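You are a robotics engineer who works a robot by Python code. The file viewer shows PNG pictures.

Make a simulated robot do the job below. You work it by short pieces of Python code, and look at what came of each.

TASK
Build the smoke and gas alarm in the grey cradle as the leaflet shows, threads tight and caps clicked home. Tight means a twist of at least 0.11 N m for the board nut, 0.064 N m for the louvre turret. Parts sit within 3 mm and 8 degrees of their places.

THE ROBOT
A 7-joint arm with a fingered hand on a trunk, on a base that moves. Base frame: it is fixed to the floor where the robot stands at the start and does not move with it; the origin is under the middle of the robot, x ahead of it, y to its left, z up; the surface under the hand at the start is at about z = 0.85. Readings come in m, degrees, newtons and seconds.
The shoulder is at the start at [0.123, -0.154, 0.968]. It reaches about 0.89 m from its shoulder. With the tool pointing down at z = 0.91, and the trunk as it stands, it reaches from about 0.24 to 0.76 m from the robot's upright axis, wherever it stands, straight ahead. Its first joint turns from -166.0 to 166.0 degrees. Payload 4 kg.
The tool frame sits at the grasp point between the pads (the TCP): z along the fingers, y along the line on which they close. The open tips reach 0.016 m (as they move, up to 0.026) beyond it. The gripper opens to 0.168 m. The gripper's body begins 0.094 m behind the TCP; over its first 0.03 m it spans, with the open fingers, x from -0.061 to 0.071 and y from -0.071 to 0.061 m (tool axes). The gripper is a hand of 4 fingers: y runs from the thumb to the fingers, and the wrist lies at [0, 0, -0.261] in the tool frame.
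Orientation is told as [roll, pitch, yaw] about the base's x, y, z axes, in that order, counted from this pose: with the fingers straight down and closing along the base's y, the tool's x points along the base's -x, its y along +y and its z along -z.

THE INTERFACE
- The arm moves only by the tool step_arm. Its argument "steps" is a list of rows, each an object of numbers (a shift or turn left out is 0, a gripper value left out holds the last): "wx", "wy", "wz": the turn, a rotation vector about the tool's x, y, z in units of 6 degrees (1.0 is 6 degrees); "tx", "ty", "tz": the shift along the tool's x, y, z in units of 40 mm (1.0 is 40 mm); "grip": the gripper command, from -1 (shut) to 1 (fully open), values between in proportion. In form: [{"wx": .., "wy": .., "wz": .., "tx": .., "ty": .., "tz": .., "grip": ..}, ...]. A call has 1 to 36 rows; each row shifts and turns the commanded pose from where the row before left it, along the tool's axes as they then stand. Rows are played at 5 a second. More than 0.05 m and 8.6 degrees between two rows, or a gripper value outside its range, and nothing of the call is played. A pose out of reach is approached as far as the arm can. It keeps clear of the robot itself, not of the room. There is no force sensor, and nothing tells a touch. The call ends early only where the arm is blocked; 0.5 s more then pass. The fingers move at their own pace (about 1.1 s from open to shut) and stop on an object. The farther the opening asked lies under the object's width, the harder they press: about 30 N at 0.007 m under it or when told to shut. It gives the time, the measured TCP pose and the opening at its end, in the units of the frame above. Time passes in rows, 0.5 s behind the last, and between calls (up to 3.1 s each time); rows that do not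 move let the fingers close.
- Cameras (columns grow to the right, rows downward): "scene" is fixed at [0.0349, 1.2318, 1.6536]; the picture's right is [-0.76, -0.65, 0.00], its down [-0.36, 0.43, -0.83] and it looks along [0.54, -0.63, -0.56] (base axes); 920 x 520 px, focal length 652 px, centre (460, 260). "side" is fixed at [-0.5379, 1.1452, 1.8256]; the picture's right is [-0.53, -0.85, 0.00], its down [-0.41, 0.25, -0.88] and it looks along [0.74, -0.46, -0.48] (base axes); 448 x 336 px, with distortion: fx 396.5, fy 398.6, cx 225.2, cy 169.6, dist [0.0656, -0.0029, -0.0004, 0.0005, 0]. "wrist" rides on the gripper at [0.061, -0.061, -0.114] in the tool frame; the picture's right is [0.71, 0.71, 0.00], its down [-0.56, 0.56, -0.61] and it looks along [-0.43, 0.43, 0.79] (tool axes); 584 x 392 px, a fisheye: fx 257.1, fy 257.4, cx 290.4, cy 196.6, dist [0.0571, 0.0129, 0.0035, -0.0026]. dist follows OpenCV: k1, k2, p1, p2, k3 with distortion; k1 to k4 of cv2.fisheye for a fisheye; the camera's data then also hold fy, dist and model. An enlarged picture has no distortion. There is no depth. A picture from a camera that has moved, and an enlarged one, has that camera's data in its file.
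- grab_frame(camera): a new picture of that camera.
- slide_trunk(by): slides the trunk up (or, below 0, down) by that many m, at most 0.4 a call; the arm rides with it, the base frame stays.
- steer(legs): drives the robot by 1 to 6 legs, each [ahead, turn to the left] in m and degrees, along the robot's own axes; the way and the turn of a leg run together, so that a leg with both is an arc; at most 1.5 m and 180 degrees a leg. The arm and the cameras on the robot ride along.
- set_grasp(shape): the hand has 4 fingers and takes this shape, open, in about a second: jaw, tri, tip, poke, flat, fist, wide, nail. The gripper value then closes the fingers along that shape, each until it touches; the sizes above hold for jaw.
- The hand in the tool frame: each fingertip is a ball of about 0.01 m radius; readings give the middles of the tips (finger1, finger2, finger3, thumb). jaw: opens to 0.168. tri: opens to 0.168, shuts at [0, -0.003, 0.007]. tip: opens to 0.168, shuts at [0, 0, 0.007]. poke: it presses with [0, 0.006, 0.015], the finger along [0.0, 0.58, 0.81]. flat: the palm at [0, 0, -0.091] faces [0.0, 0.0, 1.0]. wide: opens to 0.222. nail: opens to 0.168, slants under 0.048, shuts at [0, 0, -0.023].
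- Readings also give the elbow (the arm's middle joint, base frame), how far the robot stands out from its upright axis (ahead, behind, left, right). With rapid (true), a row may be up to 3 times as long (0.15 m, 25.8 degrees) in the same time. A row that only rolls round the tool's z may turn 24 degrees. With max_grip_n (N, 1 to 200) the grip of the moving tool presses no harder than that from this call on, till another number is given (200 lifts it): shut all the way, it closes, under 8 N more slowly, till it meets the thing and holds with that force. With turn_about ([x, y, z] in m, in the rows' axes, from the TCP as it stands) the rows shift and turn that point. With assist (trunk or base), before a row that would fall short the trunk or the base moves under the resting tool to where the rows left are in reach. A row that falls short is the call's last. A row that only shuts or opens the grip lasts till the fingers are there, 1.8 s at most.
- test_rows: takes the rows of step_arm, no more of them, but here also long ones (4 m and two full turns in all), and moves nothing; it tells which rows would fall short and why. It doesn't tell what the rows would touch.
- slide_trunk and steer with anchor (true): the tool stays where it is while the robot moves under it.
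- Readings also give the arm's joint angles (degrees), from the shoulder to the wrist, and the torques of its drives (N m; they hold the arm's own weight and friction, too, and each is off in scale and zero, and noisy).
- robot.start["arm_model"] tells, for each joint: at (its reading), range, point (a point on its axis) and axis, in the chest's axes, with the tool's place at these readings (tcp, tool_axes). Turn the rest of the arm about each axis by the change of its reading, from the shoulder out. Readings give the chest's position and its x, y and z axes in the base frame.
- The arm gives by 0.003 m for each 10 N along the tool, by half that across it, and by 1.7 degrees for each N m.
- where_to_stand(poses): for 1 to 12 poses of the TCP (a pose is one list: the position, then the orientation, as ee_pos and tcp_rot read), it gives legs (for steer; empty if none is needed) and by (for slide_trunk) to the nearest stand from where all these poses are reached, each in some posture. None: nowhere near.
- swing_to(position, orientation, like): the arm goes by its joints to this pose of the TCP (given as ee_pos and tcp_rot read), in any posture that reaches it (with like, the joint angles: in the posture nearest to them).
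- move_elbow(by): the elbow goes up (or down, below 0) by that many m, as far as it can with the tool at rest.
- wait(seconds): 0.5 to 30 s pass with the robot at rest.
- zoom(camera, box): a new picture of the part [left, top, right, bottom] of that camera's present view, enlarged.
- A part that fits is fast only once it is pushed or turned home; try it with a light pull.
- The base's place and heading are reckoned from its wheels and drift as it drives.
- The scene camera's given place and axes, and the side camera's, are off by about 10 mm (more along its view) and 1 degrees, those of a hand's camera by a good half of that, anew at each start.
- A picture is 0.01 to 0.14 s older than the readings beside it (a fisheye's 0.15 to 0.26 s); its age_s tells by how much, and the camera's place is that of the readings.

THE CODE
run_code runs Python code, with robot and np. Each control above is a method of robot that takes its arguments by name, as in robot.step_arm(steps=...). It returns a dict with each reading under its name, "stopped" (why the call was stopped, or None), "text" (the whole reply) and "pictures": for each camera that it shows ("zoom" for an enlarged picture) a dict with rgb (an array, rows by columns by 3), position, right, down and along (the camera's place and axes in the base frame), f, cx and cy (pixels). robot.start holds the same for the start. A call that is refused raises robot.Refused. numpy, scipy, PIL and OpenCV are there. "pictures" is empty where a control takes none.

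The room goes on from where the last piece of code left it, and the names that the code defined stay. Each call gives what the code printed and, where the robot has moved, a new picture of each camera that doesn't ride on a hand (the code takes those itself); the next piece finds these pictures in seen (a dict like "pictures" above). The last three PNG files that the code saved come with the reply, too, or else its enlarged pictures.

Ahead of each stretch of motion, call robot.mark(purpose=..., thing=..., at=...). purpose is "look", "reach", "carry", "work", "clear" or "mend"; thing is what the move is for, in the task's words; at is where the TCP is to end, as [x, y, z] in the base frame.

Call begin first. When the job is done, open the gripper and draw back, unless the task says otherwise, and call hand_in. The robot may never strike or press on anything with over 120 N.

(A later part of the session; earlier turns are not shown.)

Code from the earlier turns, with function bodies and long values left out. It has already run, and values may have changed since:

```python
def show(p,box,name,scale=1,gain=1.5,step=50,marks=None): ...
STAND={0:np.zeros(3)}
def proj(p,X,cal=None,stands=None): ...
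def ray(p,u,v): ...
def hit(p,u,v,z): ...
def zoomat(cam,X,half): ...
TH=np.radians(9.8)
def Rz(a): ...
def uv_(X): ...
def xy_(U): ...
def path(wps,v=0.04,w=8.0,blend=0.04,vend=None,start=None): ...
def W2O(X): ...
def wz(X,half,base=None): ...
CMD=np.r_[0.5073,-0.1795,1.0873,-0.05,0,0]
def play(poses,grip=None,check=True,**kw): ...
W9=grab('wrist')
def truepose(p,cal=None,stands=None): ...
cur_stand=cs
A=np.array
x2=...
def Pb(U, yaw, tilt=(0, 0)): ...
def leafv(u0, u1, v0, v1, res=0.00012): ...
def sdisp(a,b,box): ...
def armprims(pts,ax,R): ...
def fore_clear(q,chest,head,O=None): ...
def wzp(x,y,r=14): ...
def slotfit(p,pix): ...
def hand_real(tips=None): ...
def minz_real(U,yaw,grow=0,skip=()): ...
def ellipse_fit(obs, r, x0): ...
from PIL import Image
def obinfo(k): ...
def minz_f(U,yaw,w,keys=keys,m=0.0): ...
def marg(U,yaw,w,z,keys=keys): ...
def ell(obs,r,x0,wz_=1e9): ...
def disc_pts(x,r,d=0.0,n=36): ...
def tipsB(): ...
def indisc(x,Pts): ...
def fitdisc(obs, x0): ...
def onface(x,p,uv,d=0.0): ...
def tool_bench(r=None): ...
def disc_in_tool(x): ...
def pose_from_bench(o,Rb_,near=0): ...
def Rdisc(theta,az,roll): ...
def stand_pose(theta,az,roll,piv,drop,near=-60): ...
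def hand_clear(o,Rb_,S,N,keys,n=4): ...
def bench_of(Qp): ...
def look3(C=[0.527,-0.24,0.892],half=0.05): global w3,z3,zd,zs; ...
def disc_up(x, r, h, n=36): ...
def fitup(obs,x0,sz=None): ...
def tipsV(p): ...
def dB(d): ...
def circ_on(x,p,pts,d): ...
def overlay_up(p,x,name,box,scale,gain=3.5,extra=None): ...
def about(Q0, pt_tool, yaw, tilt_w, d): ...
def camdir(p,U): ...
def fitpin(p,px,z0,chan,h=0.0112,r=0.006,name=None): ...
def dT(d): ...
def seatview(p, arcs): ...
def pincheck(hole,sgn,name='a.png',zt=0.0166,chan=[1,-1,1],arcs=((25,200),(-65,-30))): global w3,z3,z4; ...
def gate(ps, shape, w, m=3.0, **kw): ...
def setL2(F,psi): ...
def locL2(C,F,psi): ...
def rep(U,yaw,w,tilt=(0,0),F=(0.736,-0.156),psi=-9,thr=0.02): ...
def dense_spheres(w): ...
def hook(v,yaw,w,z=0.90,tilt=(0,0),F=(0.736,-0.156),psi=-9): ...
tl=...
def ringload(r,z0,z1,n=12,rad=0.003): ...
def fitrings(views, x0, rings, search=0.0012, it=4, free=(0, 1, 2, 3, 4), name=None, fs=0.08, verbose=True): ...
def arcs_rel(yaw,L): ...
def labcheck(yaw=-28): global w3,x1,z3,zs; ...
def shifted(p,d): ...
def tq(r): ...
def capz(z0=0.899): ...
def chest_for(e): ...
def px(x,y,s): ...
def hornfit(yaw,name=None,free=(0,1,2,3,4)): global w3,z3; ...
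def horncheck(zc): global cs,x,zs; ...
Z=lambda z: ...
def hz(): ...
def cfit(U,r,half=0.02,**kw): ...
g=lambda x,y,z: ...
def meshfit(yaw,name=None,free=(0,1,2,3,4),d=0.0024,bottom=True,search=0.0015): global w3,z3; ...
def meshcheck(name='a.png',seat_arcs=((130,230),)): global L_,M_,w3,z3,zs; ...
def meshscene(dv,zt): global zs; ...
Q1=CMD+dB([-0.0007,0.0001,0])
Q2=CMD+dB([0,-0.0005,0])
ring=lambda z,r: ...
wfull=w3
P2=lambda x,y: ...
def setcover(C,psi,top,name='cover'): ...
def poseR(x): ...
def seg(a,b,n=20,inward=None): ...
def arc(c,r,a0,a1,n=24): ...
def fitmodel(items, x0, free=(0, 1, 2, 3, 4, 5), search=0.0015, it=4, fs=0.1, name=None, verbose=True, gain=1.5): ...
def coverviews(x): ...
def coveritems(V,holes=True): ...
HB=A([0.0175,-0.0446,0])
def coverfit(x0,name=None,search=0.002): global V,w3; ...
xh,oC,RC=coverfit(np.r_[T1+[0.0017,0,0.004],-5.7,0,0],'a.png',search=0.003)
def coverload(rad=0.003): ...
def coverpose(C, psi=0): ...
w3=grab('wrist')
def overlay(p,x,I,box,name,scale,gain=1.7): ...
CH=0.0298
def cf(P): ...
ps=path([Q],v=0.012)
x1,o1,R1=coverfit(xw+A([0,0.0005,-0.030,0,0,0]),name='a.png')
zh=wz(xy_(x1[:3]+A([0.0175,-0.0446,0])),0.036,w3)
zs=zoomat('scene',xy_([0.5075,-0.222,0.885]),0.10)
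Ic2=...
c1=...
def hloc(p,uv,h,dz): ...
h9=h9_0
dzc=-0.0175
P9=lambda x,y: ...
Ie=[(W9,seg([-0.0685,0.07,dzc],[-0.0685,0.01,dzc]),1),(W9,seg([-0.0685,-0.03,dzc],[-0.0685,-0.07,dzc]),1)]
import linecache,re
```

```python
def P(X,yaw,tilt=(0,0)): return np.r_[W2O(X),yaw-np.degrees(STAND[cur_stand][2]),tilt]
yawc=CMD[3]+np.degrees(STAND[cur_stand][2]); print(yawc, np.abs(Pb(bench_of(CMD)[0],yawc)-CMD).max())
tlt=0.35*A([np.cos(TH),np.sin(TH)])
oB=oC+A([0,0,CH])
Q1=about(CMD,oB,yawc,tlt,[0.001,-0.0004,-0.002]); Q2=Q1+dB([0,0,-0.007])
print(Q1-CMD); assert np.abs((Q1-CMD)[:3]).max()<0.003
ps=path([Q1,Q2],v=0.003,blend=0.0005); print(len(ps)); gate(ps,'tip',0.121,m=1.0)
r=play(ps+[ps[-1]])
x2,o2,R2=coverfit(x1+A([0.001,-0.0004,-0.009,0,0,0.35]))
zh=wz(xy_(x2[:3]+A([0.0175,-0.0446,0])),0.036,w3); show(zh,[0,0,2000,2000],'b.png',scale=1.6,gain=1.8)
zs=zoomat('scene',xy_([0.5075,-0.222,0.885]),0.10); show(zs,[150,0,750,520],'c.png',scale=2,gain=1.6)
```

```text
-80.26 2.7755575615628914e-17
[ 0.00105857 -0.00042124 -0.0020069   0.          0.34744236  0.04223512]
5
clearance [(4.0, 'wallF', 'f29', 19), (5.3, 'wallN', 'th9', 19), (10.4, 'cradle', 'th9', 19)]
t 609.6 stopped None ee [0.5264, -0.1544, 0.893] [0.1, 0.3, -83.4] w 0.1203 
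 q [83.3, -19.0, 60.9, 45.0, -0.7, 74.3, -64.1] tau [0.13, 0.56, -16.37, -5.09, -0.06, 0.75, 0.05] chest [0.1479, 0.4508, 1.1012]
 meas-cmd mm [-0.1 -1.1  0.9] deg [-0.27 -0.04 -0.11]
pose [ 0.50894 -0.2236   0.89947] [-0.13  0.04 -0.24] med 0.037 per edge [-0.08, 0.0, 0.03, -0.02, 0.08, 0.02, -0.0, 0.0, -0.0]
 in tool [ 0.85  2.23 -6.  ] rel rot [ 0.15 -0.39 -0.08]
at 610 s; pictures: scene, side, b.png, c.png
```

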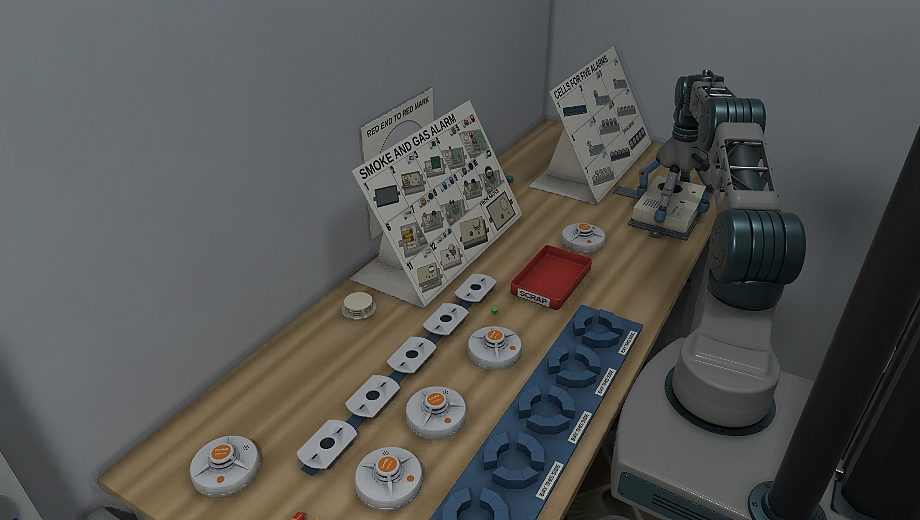

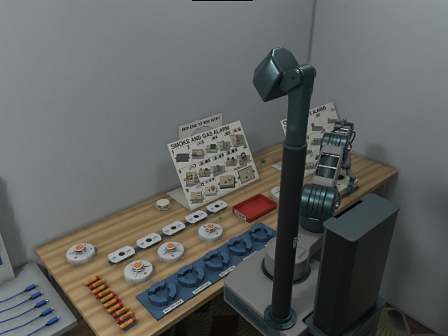

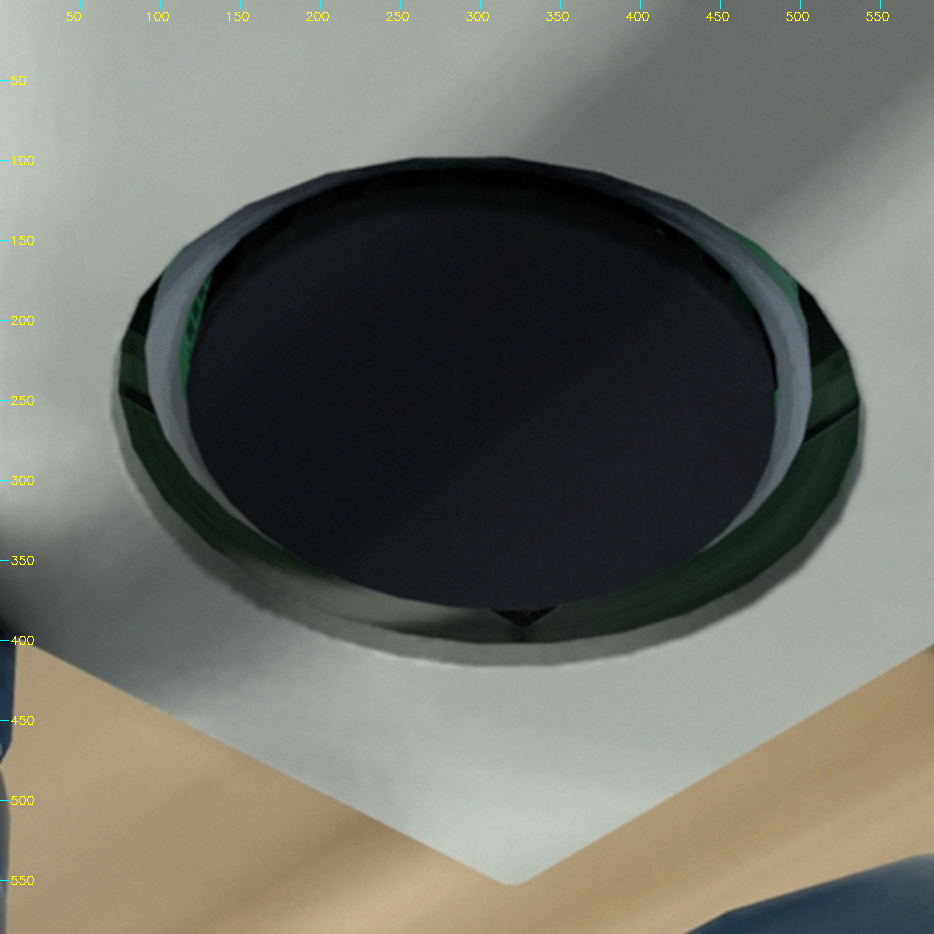

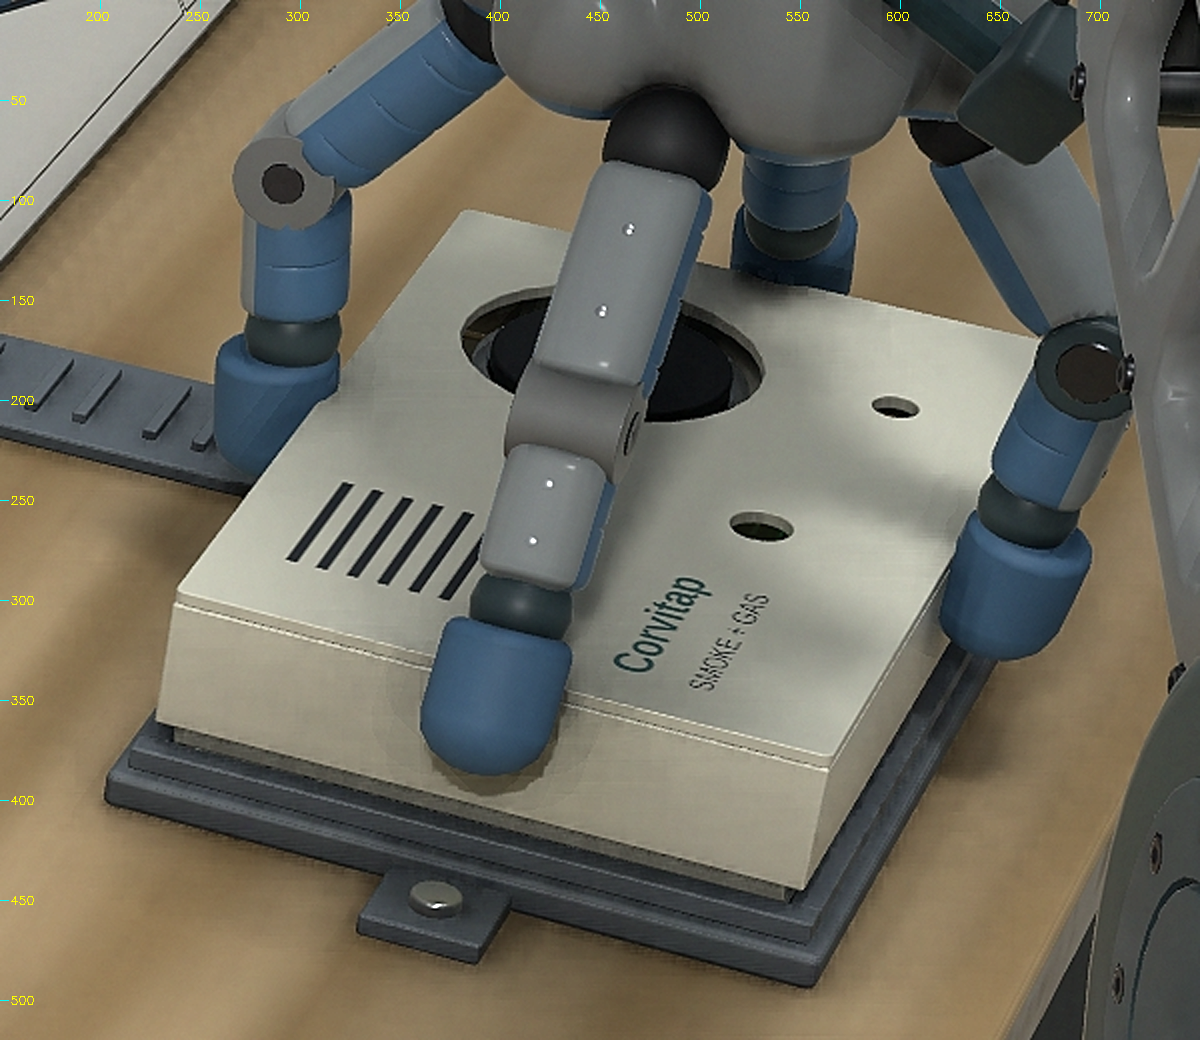

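```python
def scenecover(x0,name=None):
    global zs
    zs=zoomat('scene',xy_([0.5075,-0.222,0.885]),0.10)
    I_=[(zs,)+tuple(it[1:]) for it in Ic2[:8]]
    a=fitmodel(I_,x0,free=(0,1,2,3,4,5),search=0.002)
    x0=A(x0,float).copy(); x0[1]=-0.2199; x0[2]=a[2]+(-0.2199-a[1])*0.6
    b=fitmodel(I_,x0,free=(0,2,3,4,5),search=0.002)
    if name: show(zs,[150,0,750,520],name,scale=2,gain=1.6)
    return b
c2=scenecover(c1+A([0.001,-0.0004,-0.008,0,0,0.3]))
def capfit(zh,x):
    # labyrinth top rim in the wrist view; returns its centre relative to the cover's hole
    c0=x[:3]+poseR(x)@A(HB); return c0
print(uv_(hit(zh,*px(525,626,1.6),0.872)))
pts=A([uv_(hit(zh,*px(*P_,1.6),0.8978))[:2] for P_ in ((189,400),(205,470),(280,548),(380,592),(500,609),(620,591),(715,546),(768,470),(777,400))]); print(cf(pts))
zl=wz(xy_([0.5075,-0.115,0.857]),0.03,w3); show(zl,[0,0,2000,2000],'a.png',scale=2,gain=1.8)
zd=zoomat('side',xy_([0.47,-0.25,0.875]),0.07); show(zd,[0,0,2000,2000],'b.png',scale=2.5,gain=1.6)
```

```text
pose [ 0.50744 -0.22168  0.89897] [-0.26  0.06 -0.04] med 0.062 per edge [0.03, -0.04, -0.03, 0.0, -0.02, 0.01, 0.0, 0.08]
pose [ 0.50709 -0.2199   0.89993] [-0.29  0.11  0.01] med 0.072 per edge [0.04, 0.03, -0.04, 0.11, -0.04, 0.03, -0.11, 0.1]
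[ 0.56840245 -0.31370851  0.872     ]
(array([ 0.52660184, -0.26908382]), np.float64(0.023783545459389203))
at 610 s; pictures: a.png, b.png
```

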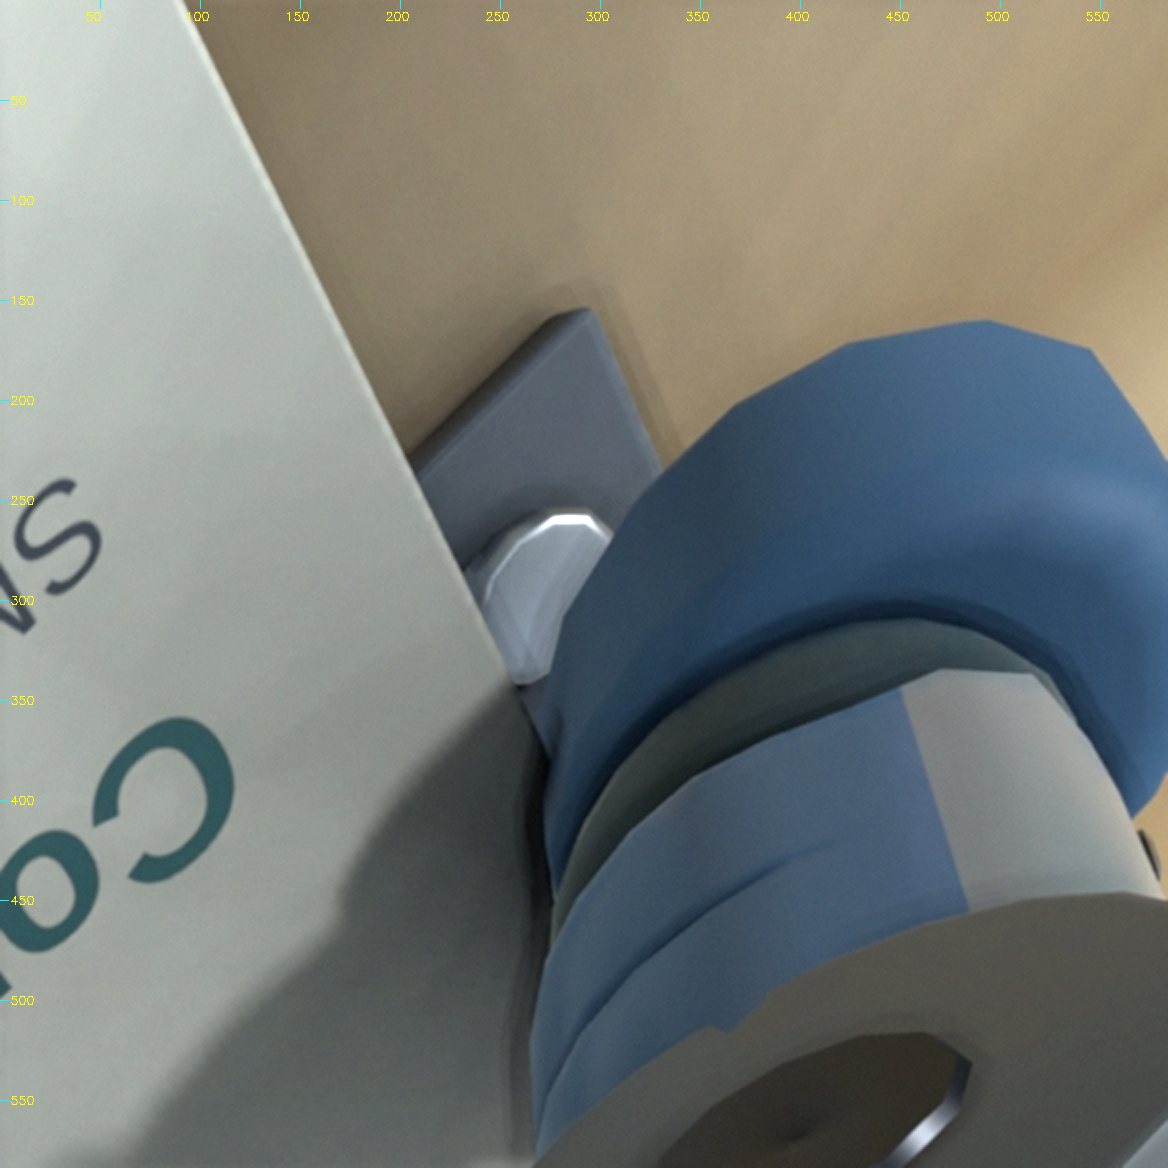

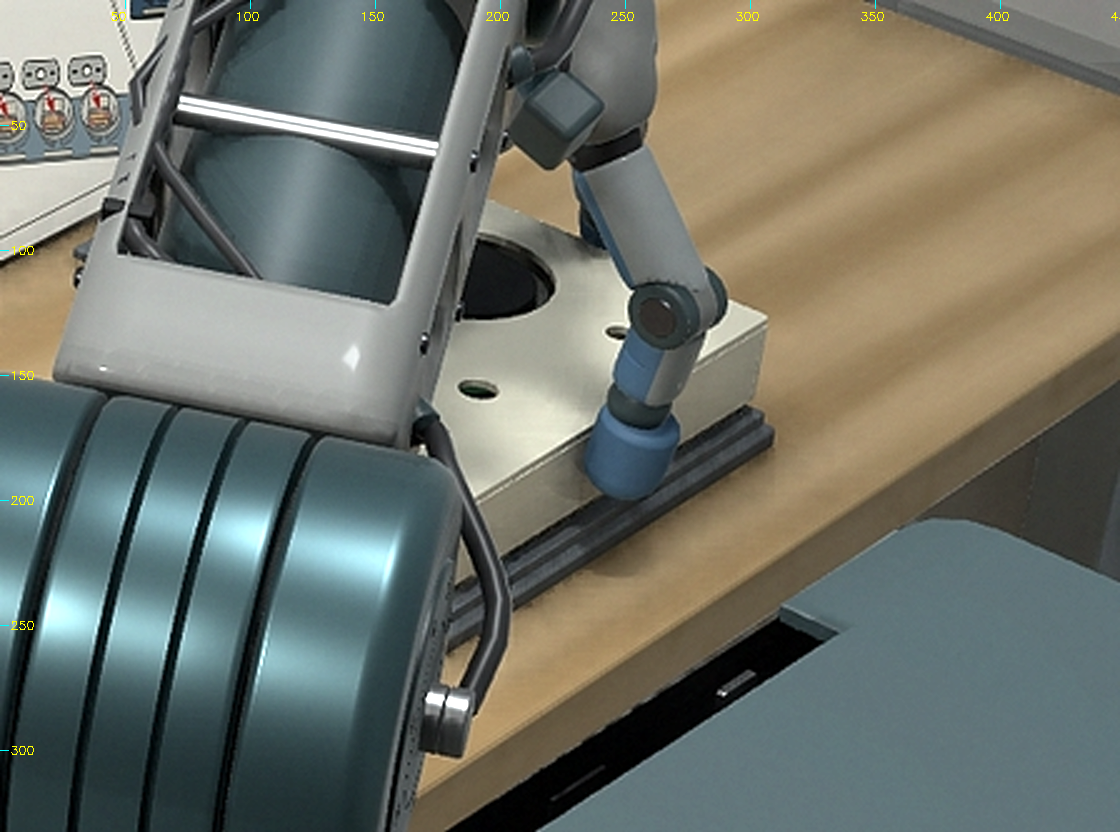

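```python
ims=[]
for P_,hh in (((135,400),0.009),((525,620),0.009),((830,420),0.009)):
    X=hit(zh,*px(*P_,1.6),0.872); z_=wz(X,hh*1.6,w3); im=np.clip((z_['rgb']/255.)**0.6*255*2.0,0,255).astype(np.uint8)
    M=[]
    for e in (seg([0,-0.09,0],[0.06,-0.09,0],40)[0],seg([0.06,-0.09,0],[0.06,-0.03,0],40)[0]):
        M.append(proj(z_,xy_(A([x2[0],x2[1],0.872])+e@poseR(x2).T) if False else (A([x2[0],x2[1],0.872])+e@poseR(x2).T)@Rz(TH).T))
    ims.append(show(im,[0,0,2000,2000],None,scale=640/im.shape[1],gain=1,marks=np.vstack(M),step=0)[:640,:640])
Image.fromarray(np.hstack([np.pad(i,((0,640-i.shape[0]),(0,0),(0,0))) for i in ims])).save('a.png')
zl1=zoomat('scene',xy_([0.88,0.29,0.93]),0.06); show(zl1,[0,0,2000,2000],'b.png',scale=1.5,gain=1.4)
```

```text
at 610 s; pictures: a.png, b.png
```

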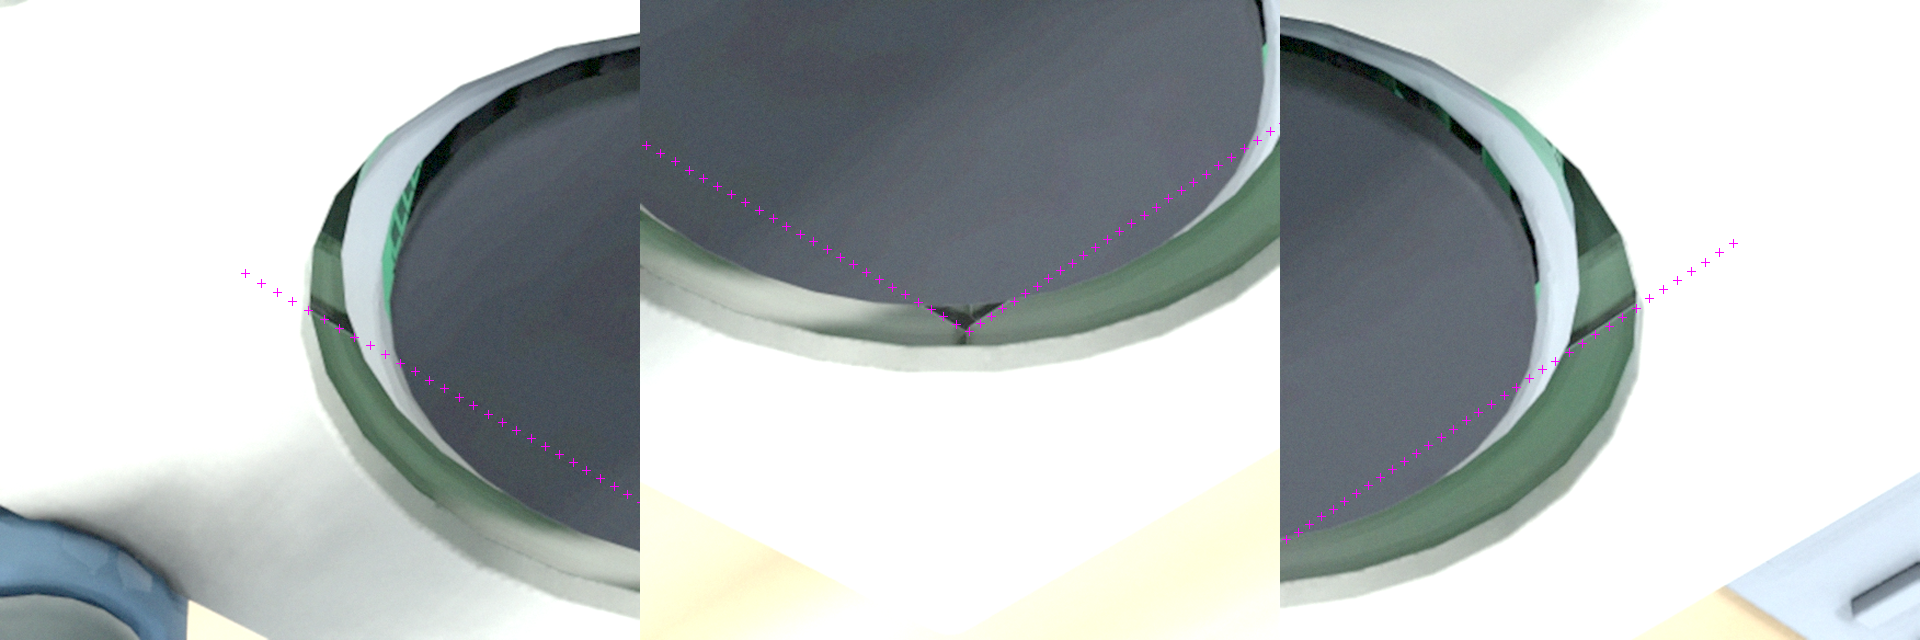

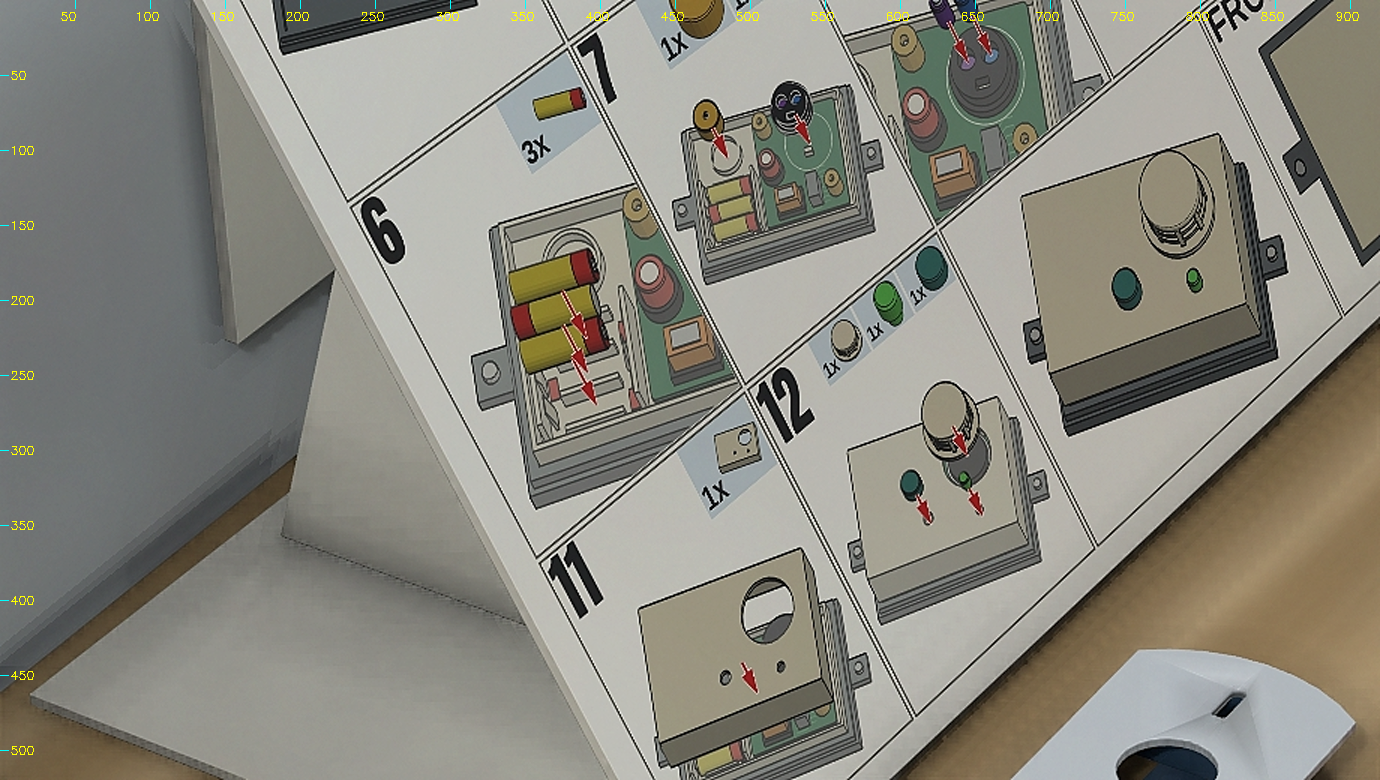

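```python
Qrest=CMD+dB([0,0,0.0017])
robot.mark(purpose='work',thing='cover',at=[float(a) for a in xy_(bench_of(CMD)[0]+A([0,0,-0.005]))])
ps=[CMD+dB([0,0,-d_]) for d_ in (0.001,0.0022,0.0034,0.0045,0.005,0.005)]
r=play(ps)
x3,o3,R3=coverfit(x2+A([0,0,-0.002,0,0,0]))
c3=scenecover(c2+A([0,0,-0.0015,0,0,0]),'a.png')
```

```text
t 610.9 stopped None ee [0.5272, -0.1558, 0.8908] [0.1, 0.1, -83.3] w 0.1197 
 q [83.2, -18.9, 61.2, 44.8, -0.4, 74.1, -64.4] tau [0.15, 0.68, -13.03, -3.01, -0.03, 0.8, 0.07] chest [0.1477, 0.4511, 1.1013]
 meas-cmd mm [ 0.7 -2.5  3.7] deg [-0.17 -0.24 -0.13]
pose [ 0.50884 -0.22403  0.89898] [0.03 0.1  0.08] med 0.036 per edge [-0.07, 0.03, 0.04, -0.0, 0.04, 0.02, -0.0, 0.02, -0.01]
 in tool [ 0.7   2.4  -6.64] rel rot [ 0.08 -0.06 -0.12]
pose [ 0.50782 -0.22223  0.89804] [-0.2  -0.03  0.16] med 0.068 per edge [0.03, -0.04, -0.04, 0.0, -0.01, 0.0, -0.0, 0.09]
pose [ 0.50735 -0.2199   0.89932] [-0.25  0.01  0.22] med 0.075 per edge [0.03, 0.04, -0.02, 0.15, -0.03, 0.03, -0.18, 0.11]
at 611 s; pictures: scene, side, a.png
```

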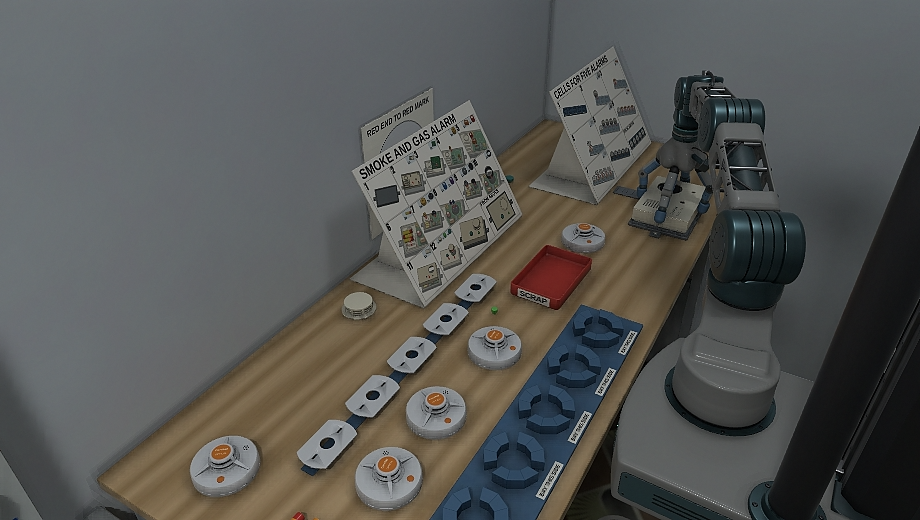

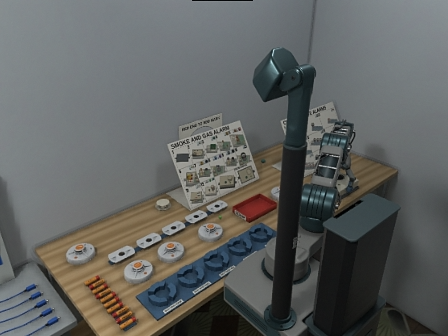

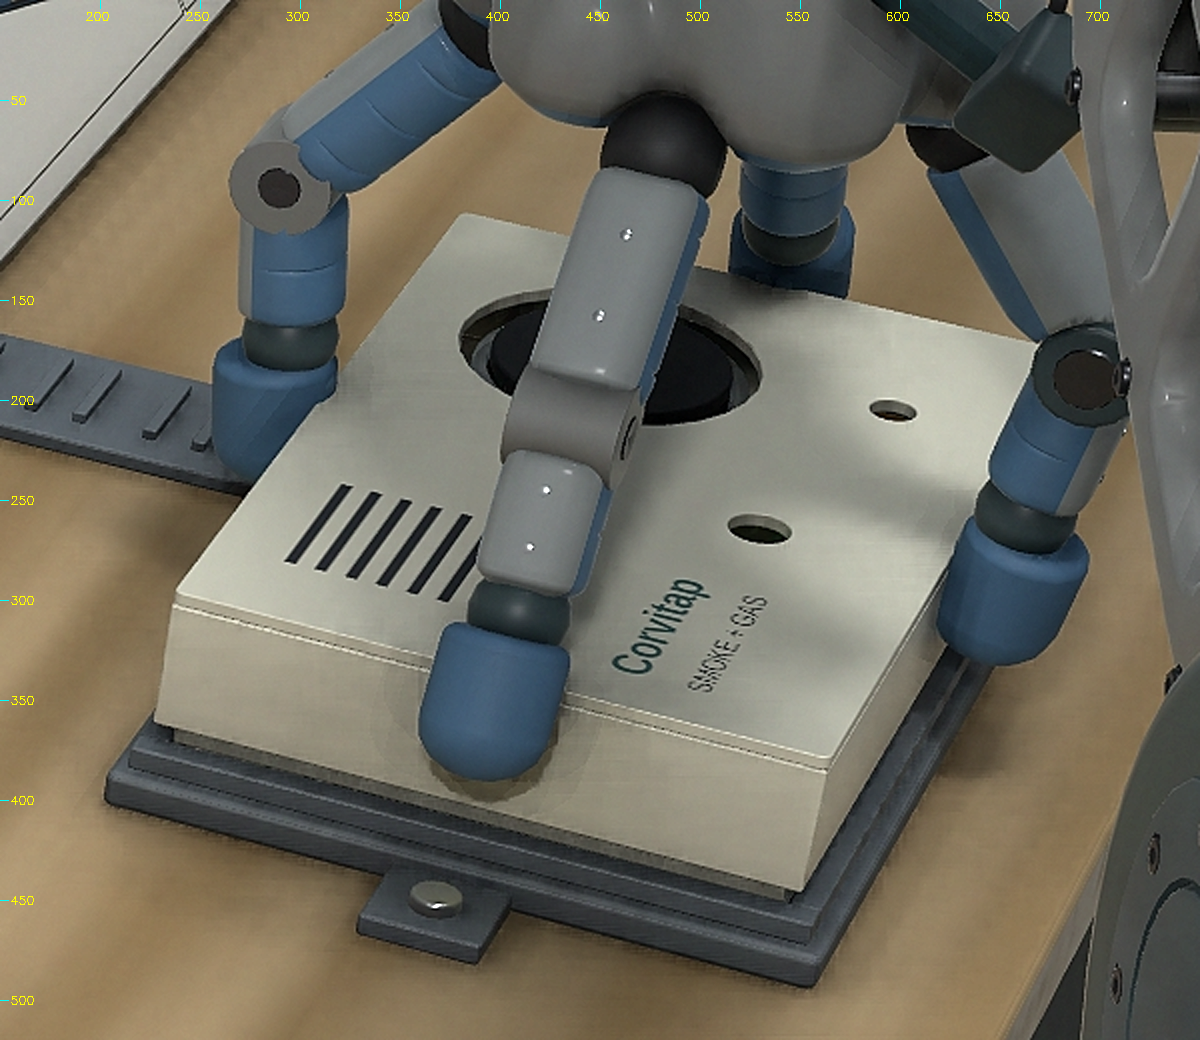

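```python
for k_,v_ in list(globals().items()):
    if isinstance(v_,dict) and v_.get('cam')=='wrist' and 'rgb' in v_:
        o_,R_=truepose(v_); X_=xy_([0.84,0.13,0.90]); d_=X_-o_; 
        if np.linalg.norm(d_)<0.5:
            q_=proj(v_,X_); H_,W_=v_['rgb'].shape[:2]
            if 0<q_[0]<W_ and 0<q_[1]<H_ and d_@R_[:,2]>0: print(k_,v_['rgb'].shape,round(v_['f']),np.linalg.norm(d_).round(3),q_.round())
zz=zoomat('scene',xy_([0.845,0.2,0.91]),0.03); show(zz,[250,0,920,420],'a.png',scale=2.4,gain=1.5)
```

```text
W11 (392, 584, 3) 257 0.449 [508. 316.]
W12 (392, 584, 3) 257 0.466 [535. 325.]
W13 (392, 584, 3) 257 0.472 [530. 314.]
W14 (392, 584, 3) 257 0.468 [536. 326.]
W15 (392, 584, 3) 257 0.468 [535. 325.]
W16 (392, 584, 3) 257 0.469 [532. 318.]
W17 (392, 584, 3) 257 0.465 [520. 299.]
W20 (392, 584, 3) 257 0.395 [226. 349.]
w19 (392, 584, 3) 257 0.26 [556. 121.]
w30 (392, 584, 3) 257 0.136 [135.  63.]
w34 (392, 584, 3) 257 0.495 [106. 336.]
W_blue (392, 584, 3) 257 0.173 [502. 155.]
at 611 s; pictures: a.png
```

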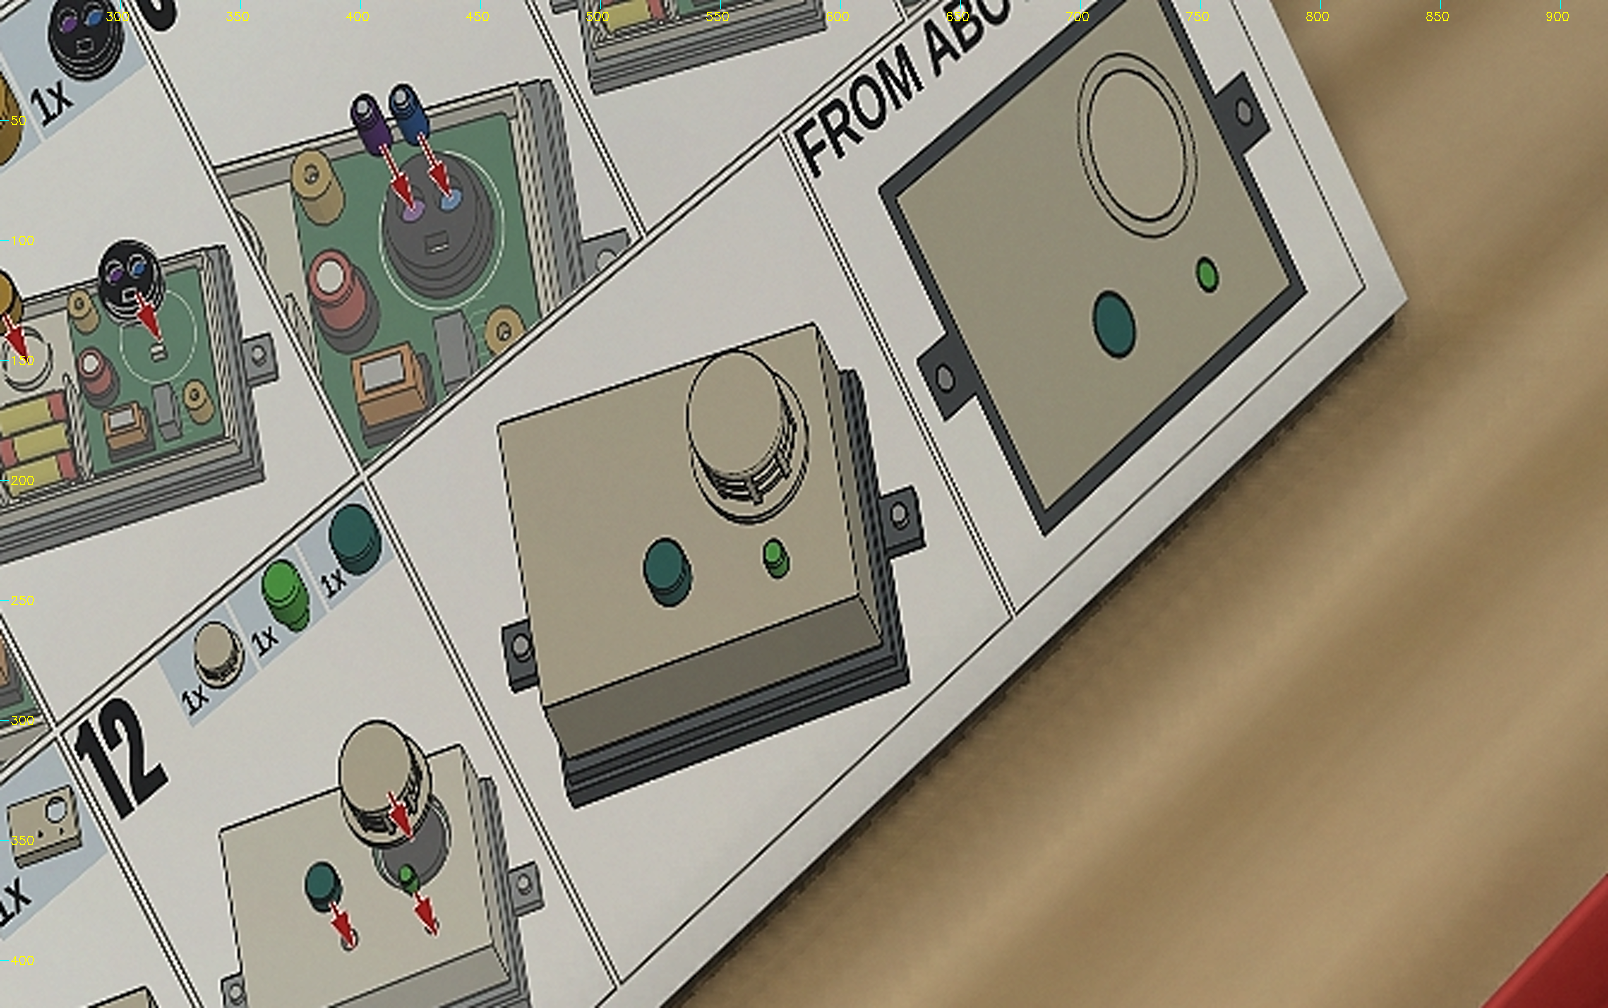

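```python
def sheet(p,q):
    o,d=ray(p,*q); o=uv_(o); d=uv_(d); e=A([0.15,0.259])/np.hypot(0.15,0.259); n=A([-e[1],0,e[0]]); X=o+d*((A([0.813,0,0.855])-o)@n)/(d@n)
    return A([X[1],(X[0]-0.813)*e[0]+(X[2]-0.855)*e[1]])
cs=sheet(zz,(250+700/2.4,560/2.4)); print(cs)
res_=0.00008; im=leafv(cs[1]-0.045,cs[1]+0.045,cs[0]-0.055,cs[0]+0.055,res_); print(im.shape); Image.fromarray(im).save('a.png')
```

```text
[0.15401251 0.05112297]
(1125, 1375, 3)
at 611 s; pictures: a.png
```

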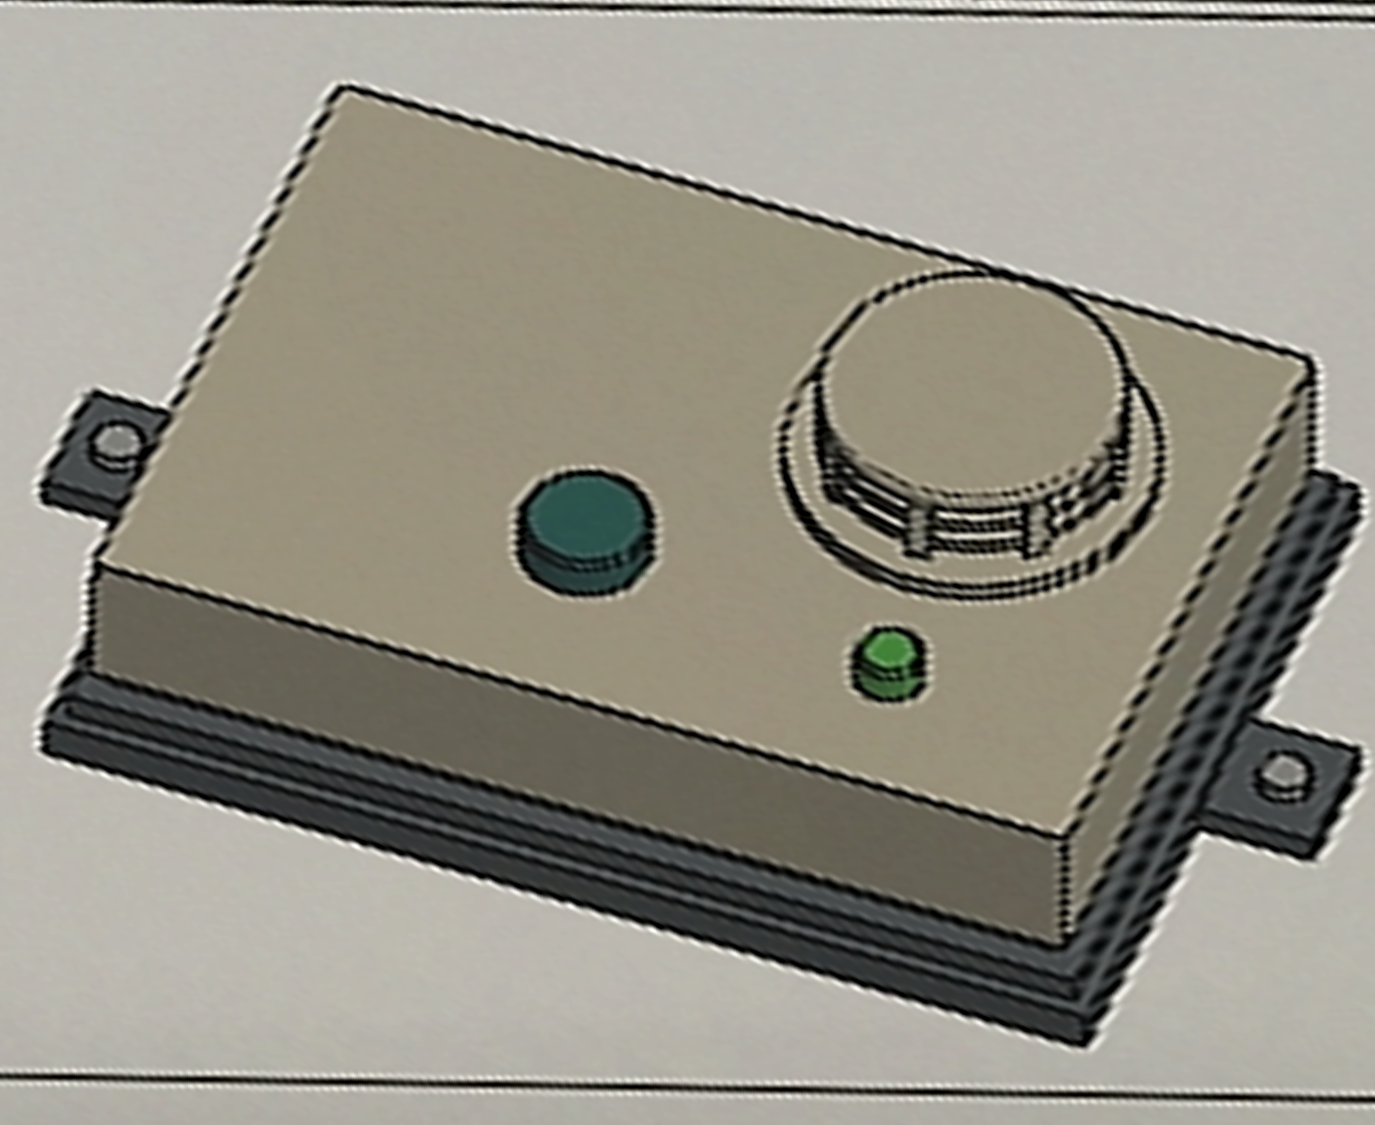

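```python
Ps=lambda x,y:((x+.5)/2-.5+150,(y+.5)/2-.5)
for nm,q_ in (('base FL bottom',(816,986)),('base BL bottom',(106,803)),('lug tip F bottom',(477,963)),('lug tip B bottom',(358,934))):
    print(nm,uv_(hit(zs,*Ps(*q_),0.8515)).round(5))
for z_ in (0.8965,0.8975,0.8985,0.8995):
    print(z_,[uv_(hit(zs,*Ps(*q_),z_))[:2].round(5) for q_ in ((831,757),(177,592),(464,213))])
show(zs,[190,260,620,510],'a.png',scale=3.6,gain=1.8)
```

```text
base FL bottom [ 0.43792 -0.12491  0.8515 ]
base BL bottom [ 0.5766  -0.12293  0.8515 ]
lug tip F bottom [ 0.496   -0.10111  0.8515 ]
lug tip B bottom [ 0.51882 -0.10005  0.8515 ]
0.8965 [array([ 0.44521, -0.13174]), array([ 0.57152, -0.13164]), array([ 0.57066, -0.31771])]
0.8975 [array([ 0.44493, -0.12998]), array([ 0.57108, -0.12987]), array([ 0.57022, -0.3157 ])]
0.8985 [array([ 0.44466, -0.12822]), array([ 0.57064, -0.12811]), array([ 0.56978, -0.31369])]
0.8995 [array([ 0.44438, -0.12645]), array([ 0.5702 , -0.12635]), array([ 0.56934, -0.31169])]
at 611 s; pictures: a.png
```

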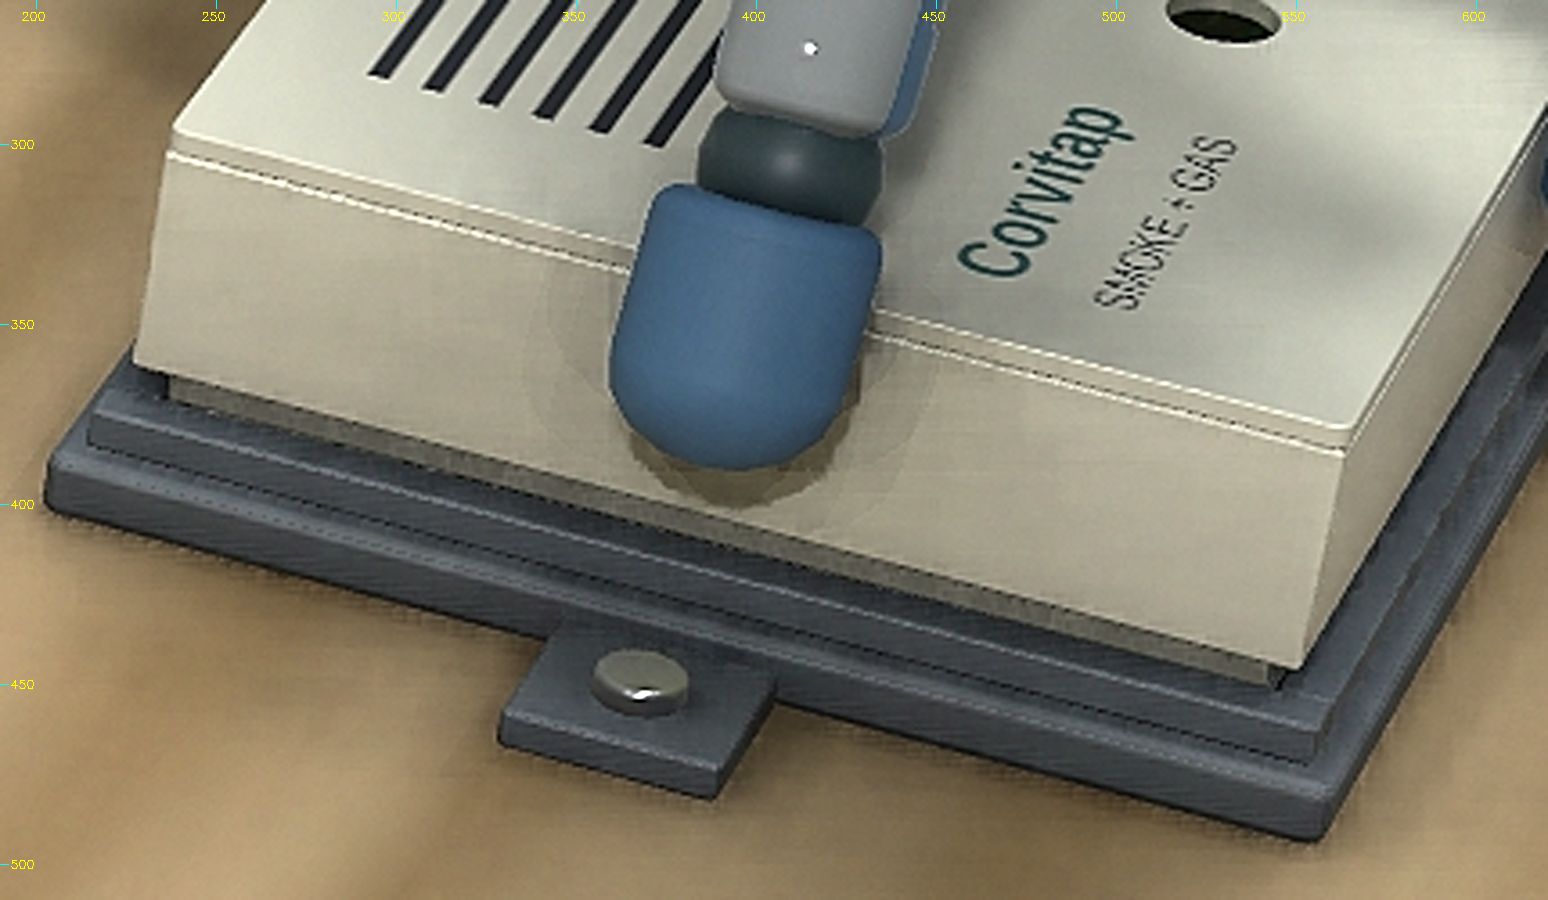

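```python
zs3=zs
ps=[CMD+dB([0,0,-d_]) for d_ in (0.0012,0.0026,0.004,0.005,0.005)]
r=play(ps,max_grip_n=22)
x4,o4,R4=coverfit(x3+A([0,0,-0.001,0,0,0]))
c4=scenecover(c3+A([0,0,-0.0008,0,0,0]))
show(zs,[190,260,620,510],'a.png',scale=3.6,gain=1.8)
```

```text
t 612.0 stopped None ee [0.5271, -0.1557, 0.8903] [0.1, 0.1, -83.3] w 0.1191 
 q [83.1, -18.8, 61.4, 44.7, -0.5, 74.0, -64.4] tau [0.22, 0.42, -8.04, -0.12, -0.03, 0.63, -0.01] chest [0.1479, 0.4519, 1.1012]
 meas-cmd mm [ 0.6 -2.4  8.2] deg [-0.17 -0.24 -0.13]
pose [ 0.51056 -0.22473  0.89849] [-0.07 -0.01  0.  ] med 0.037 per edge [-0.07, 0.02, 0.04, -0.02, 0.06, 0.03, 0.0, 0.04, 0.0]
 in tool [ 0.57  2.46 -7.05] rel rot [ 0.09 -0.06 -0.14]
pose [ 0.50782 -0.22234  0.89797] [-0.2  -0.05  0.14] med 0.063 per edge [0.02, -0.04, -0.04, 0.0, -0.01, 0.01, -0.0, 0.07]
pose [ 0.50734 -0.2199   0.89932] [-0.24 -0.01  0.21] med 0.08 per edge [0.01, 0.03, -0.03, 0.15, -0.02, 0.01, -0.18, 0.14]
at 612 s; pictures: scene, side, a.png
```

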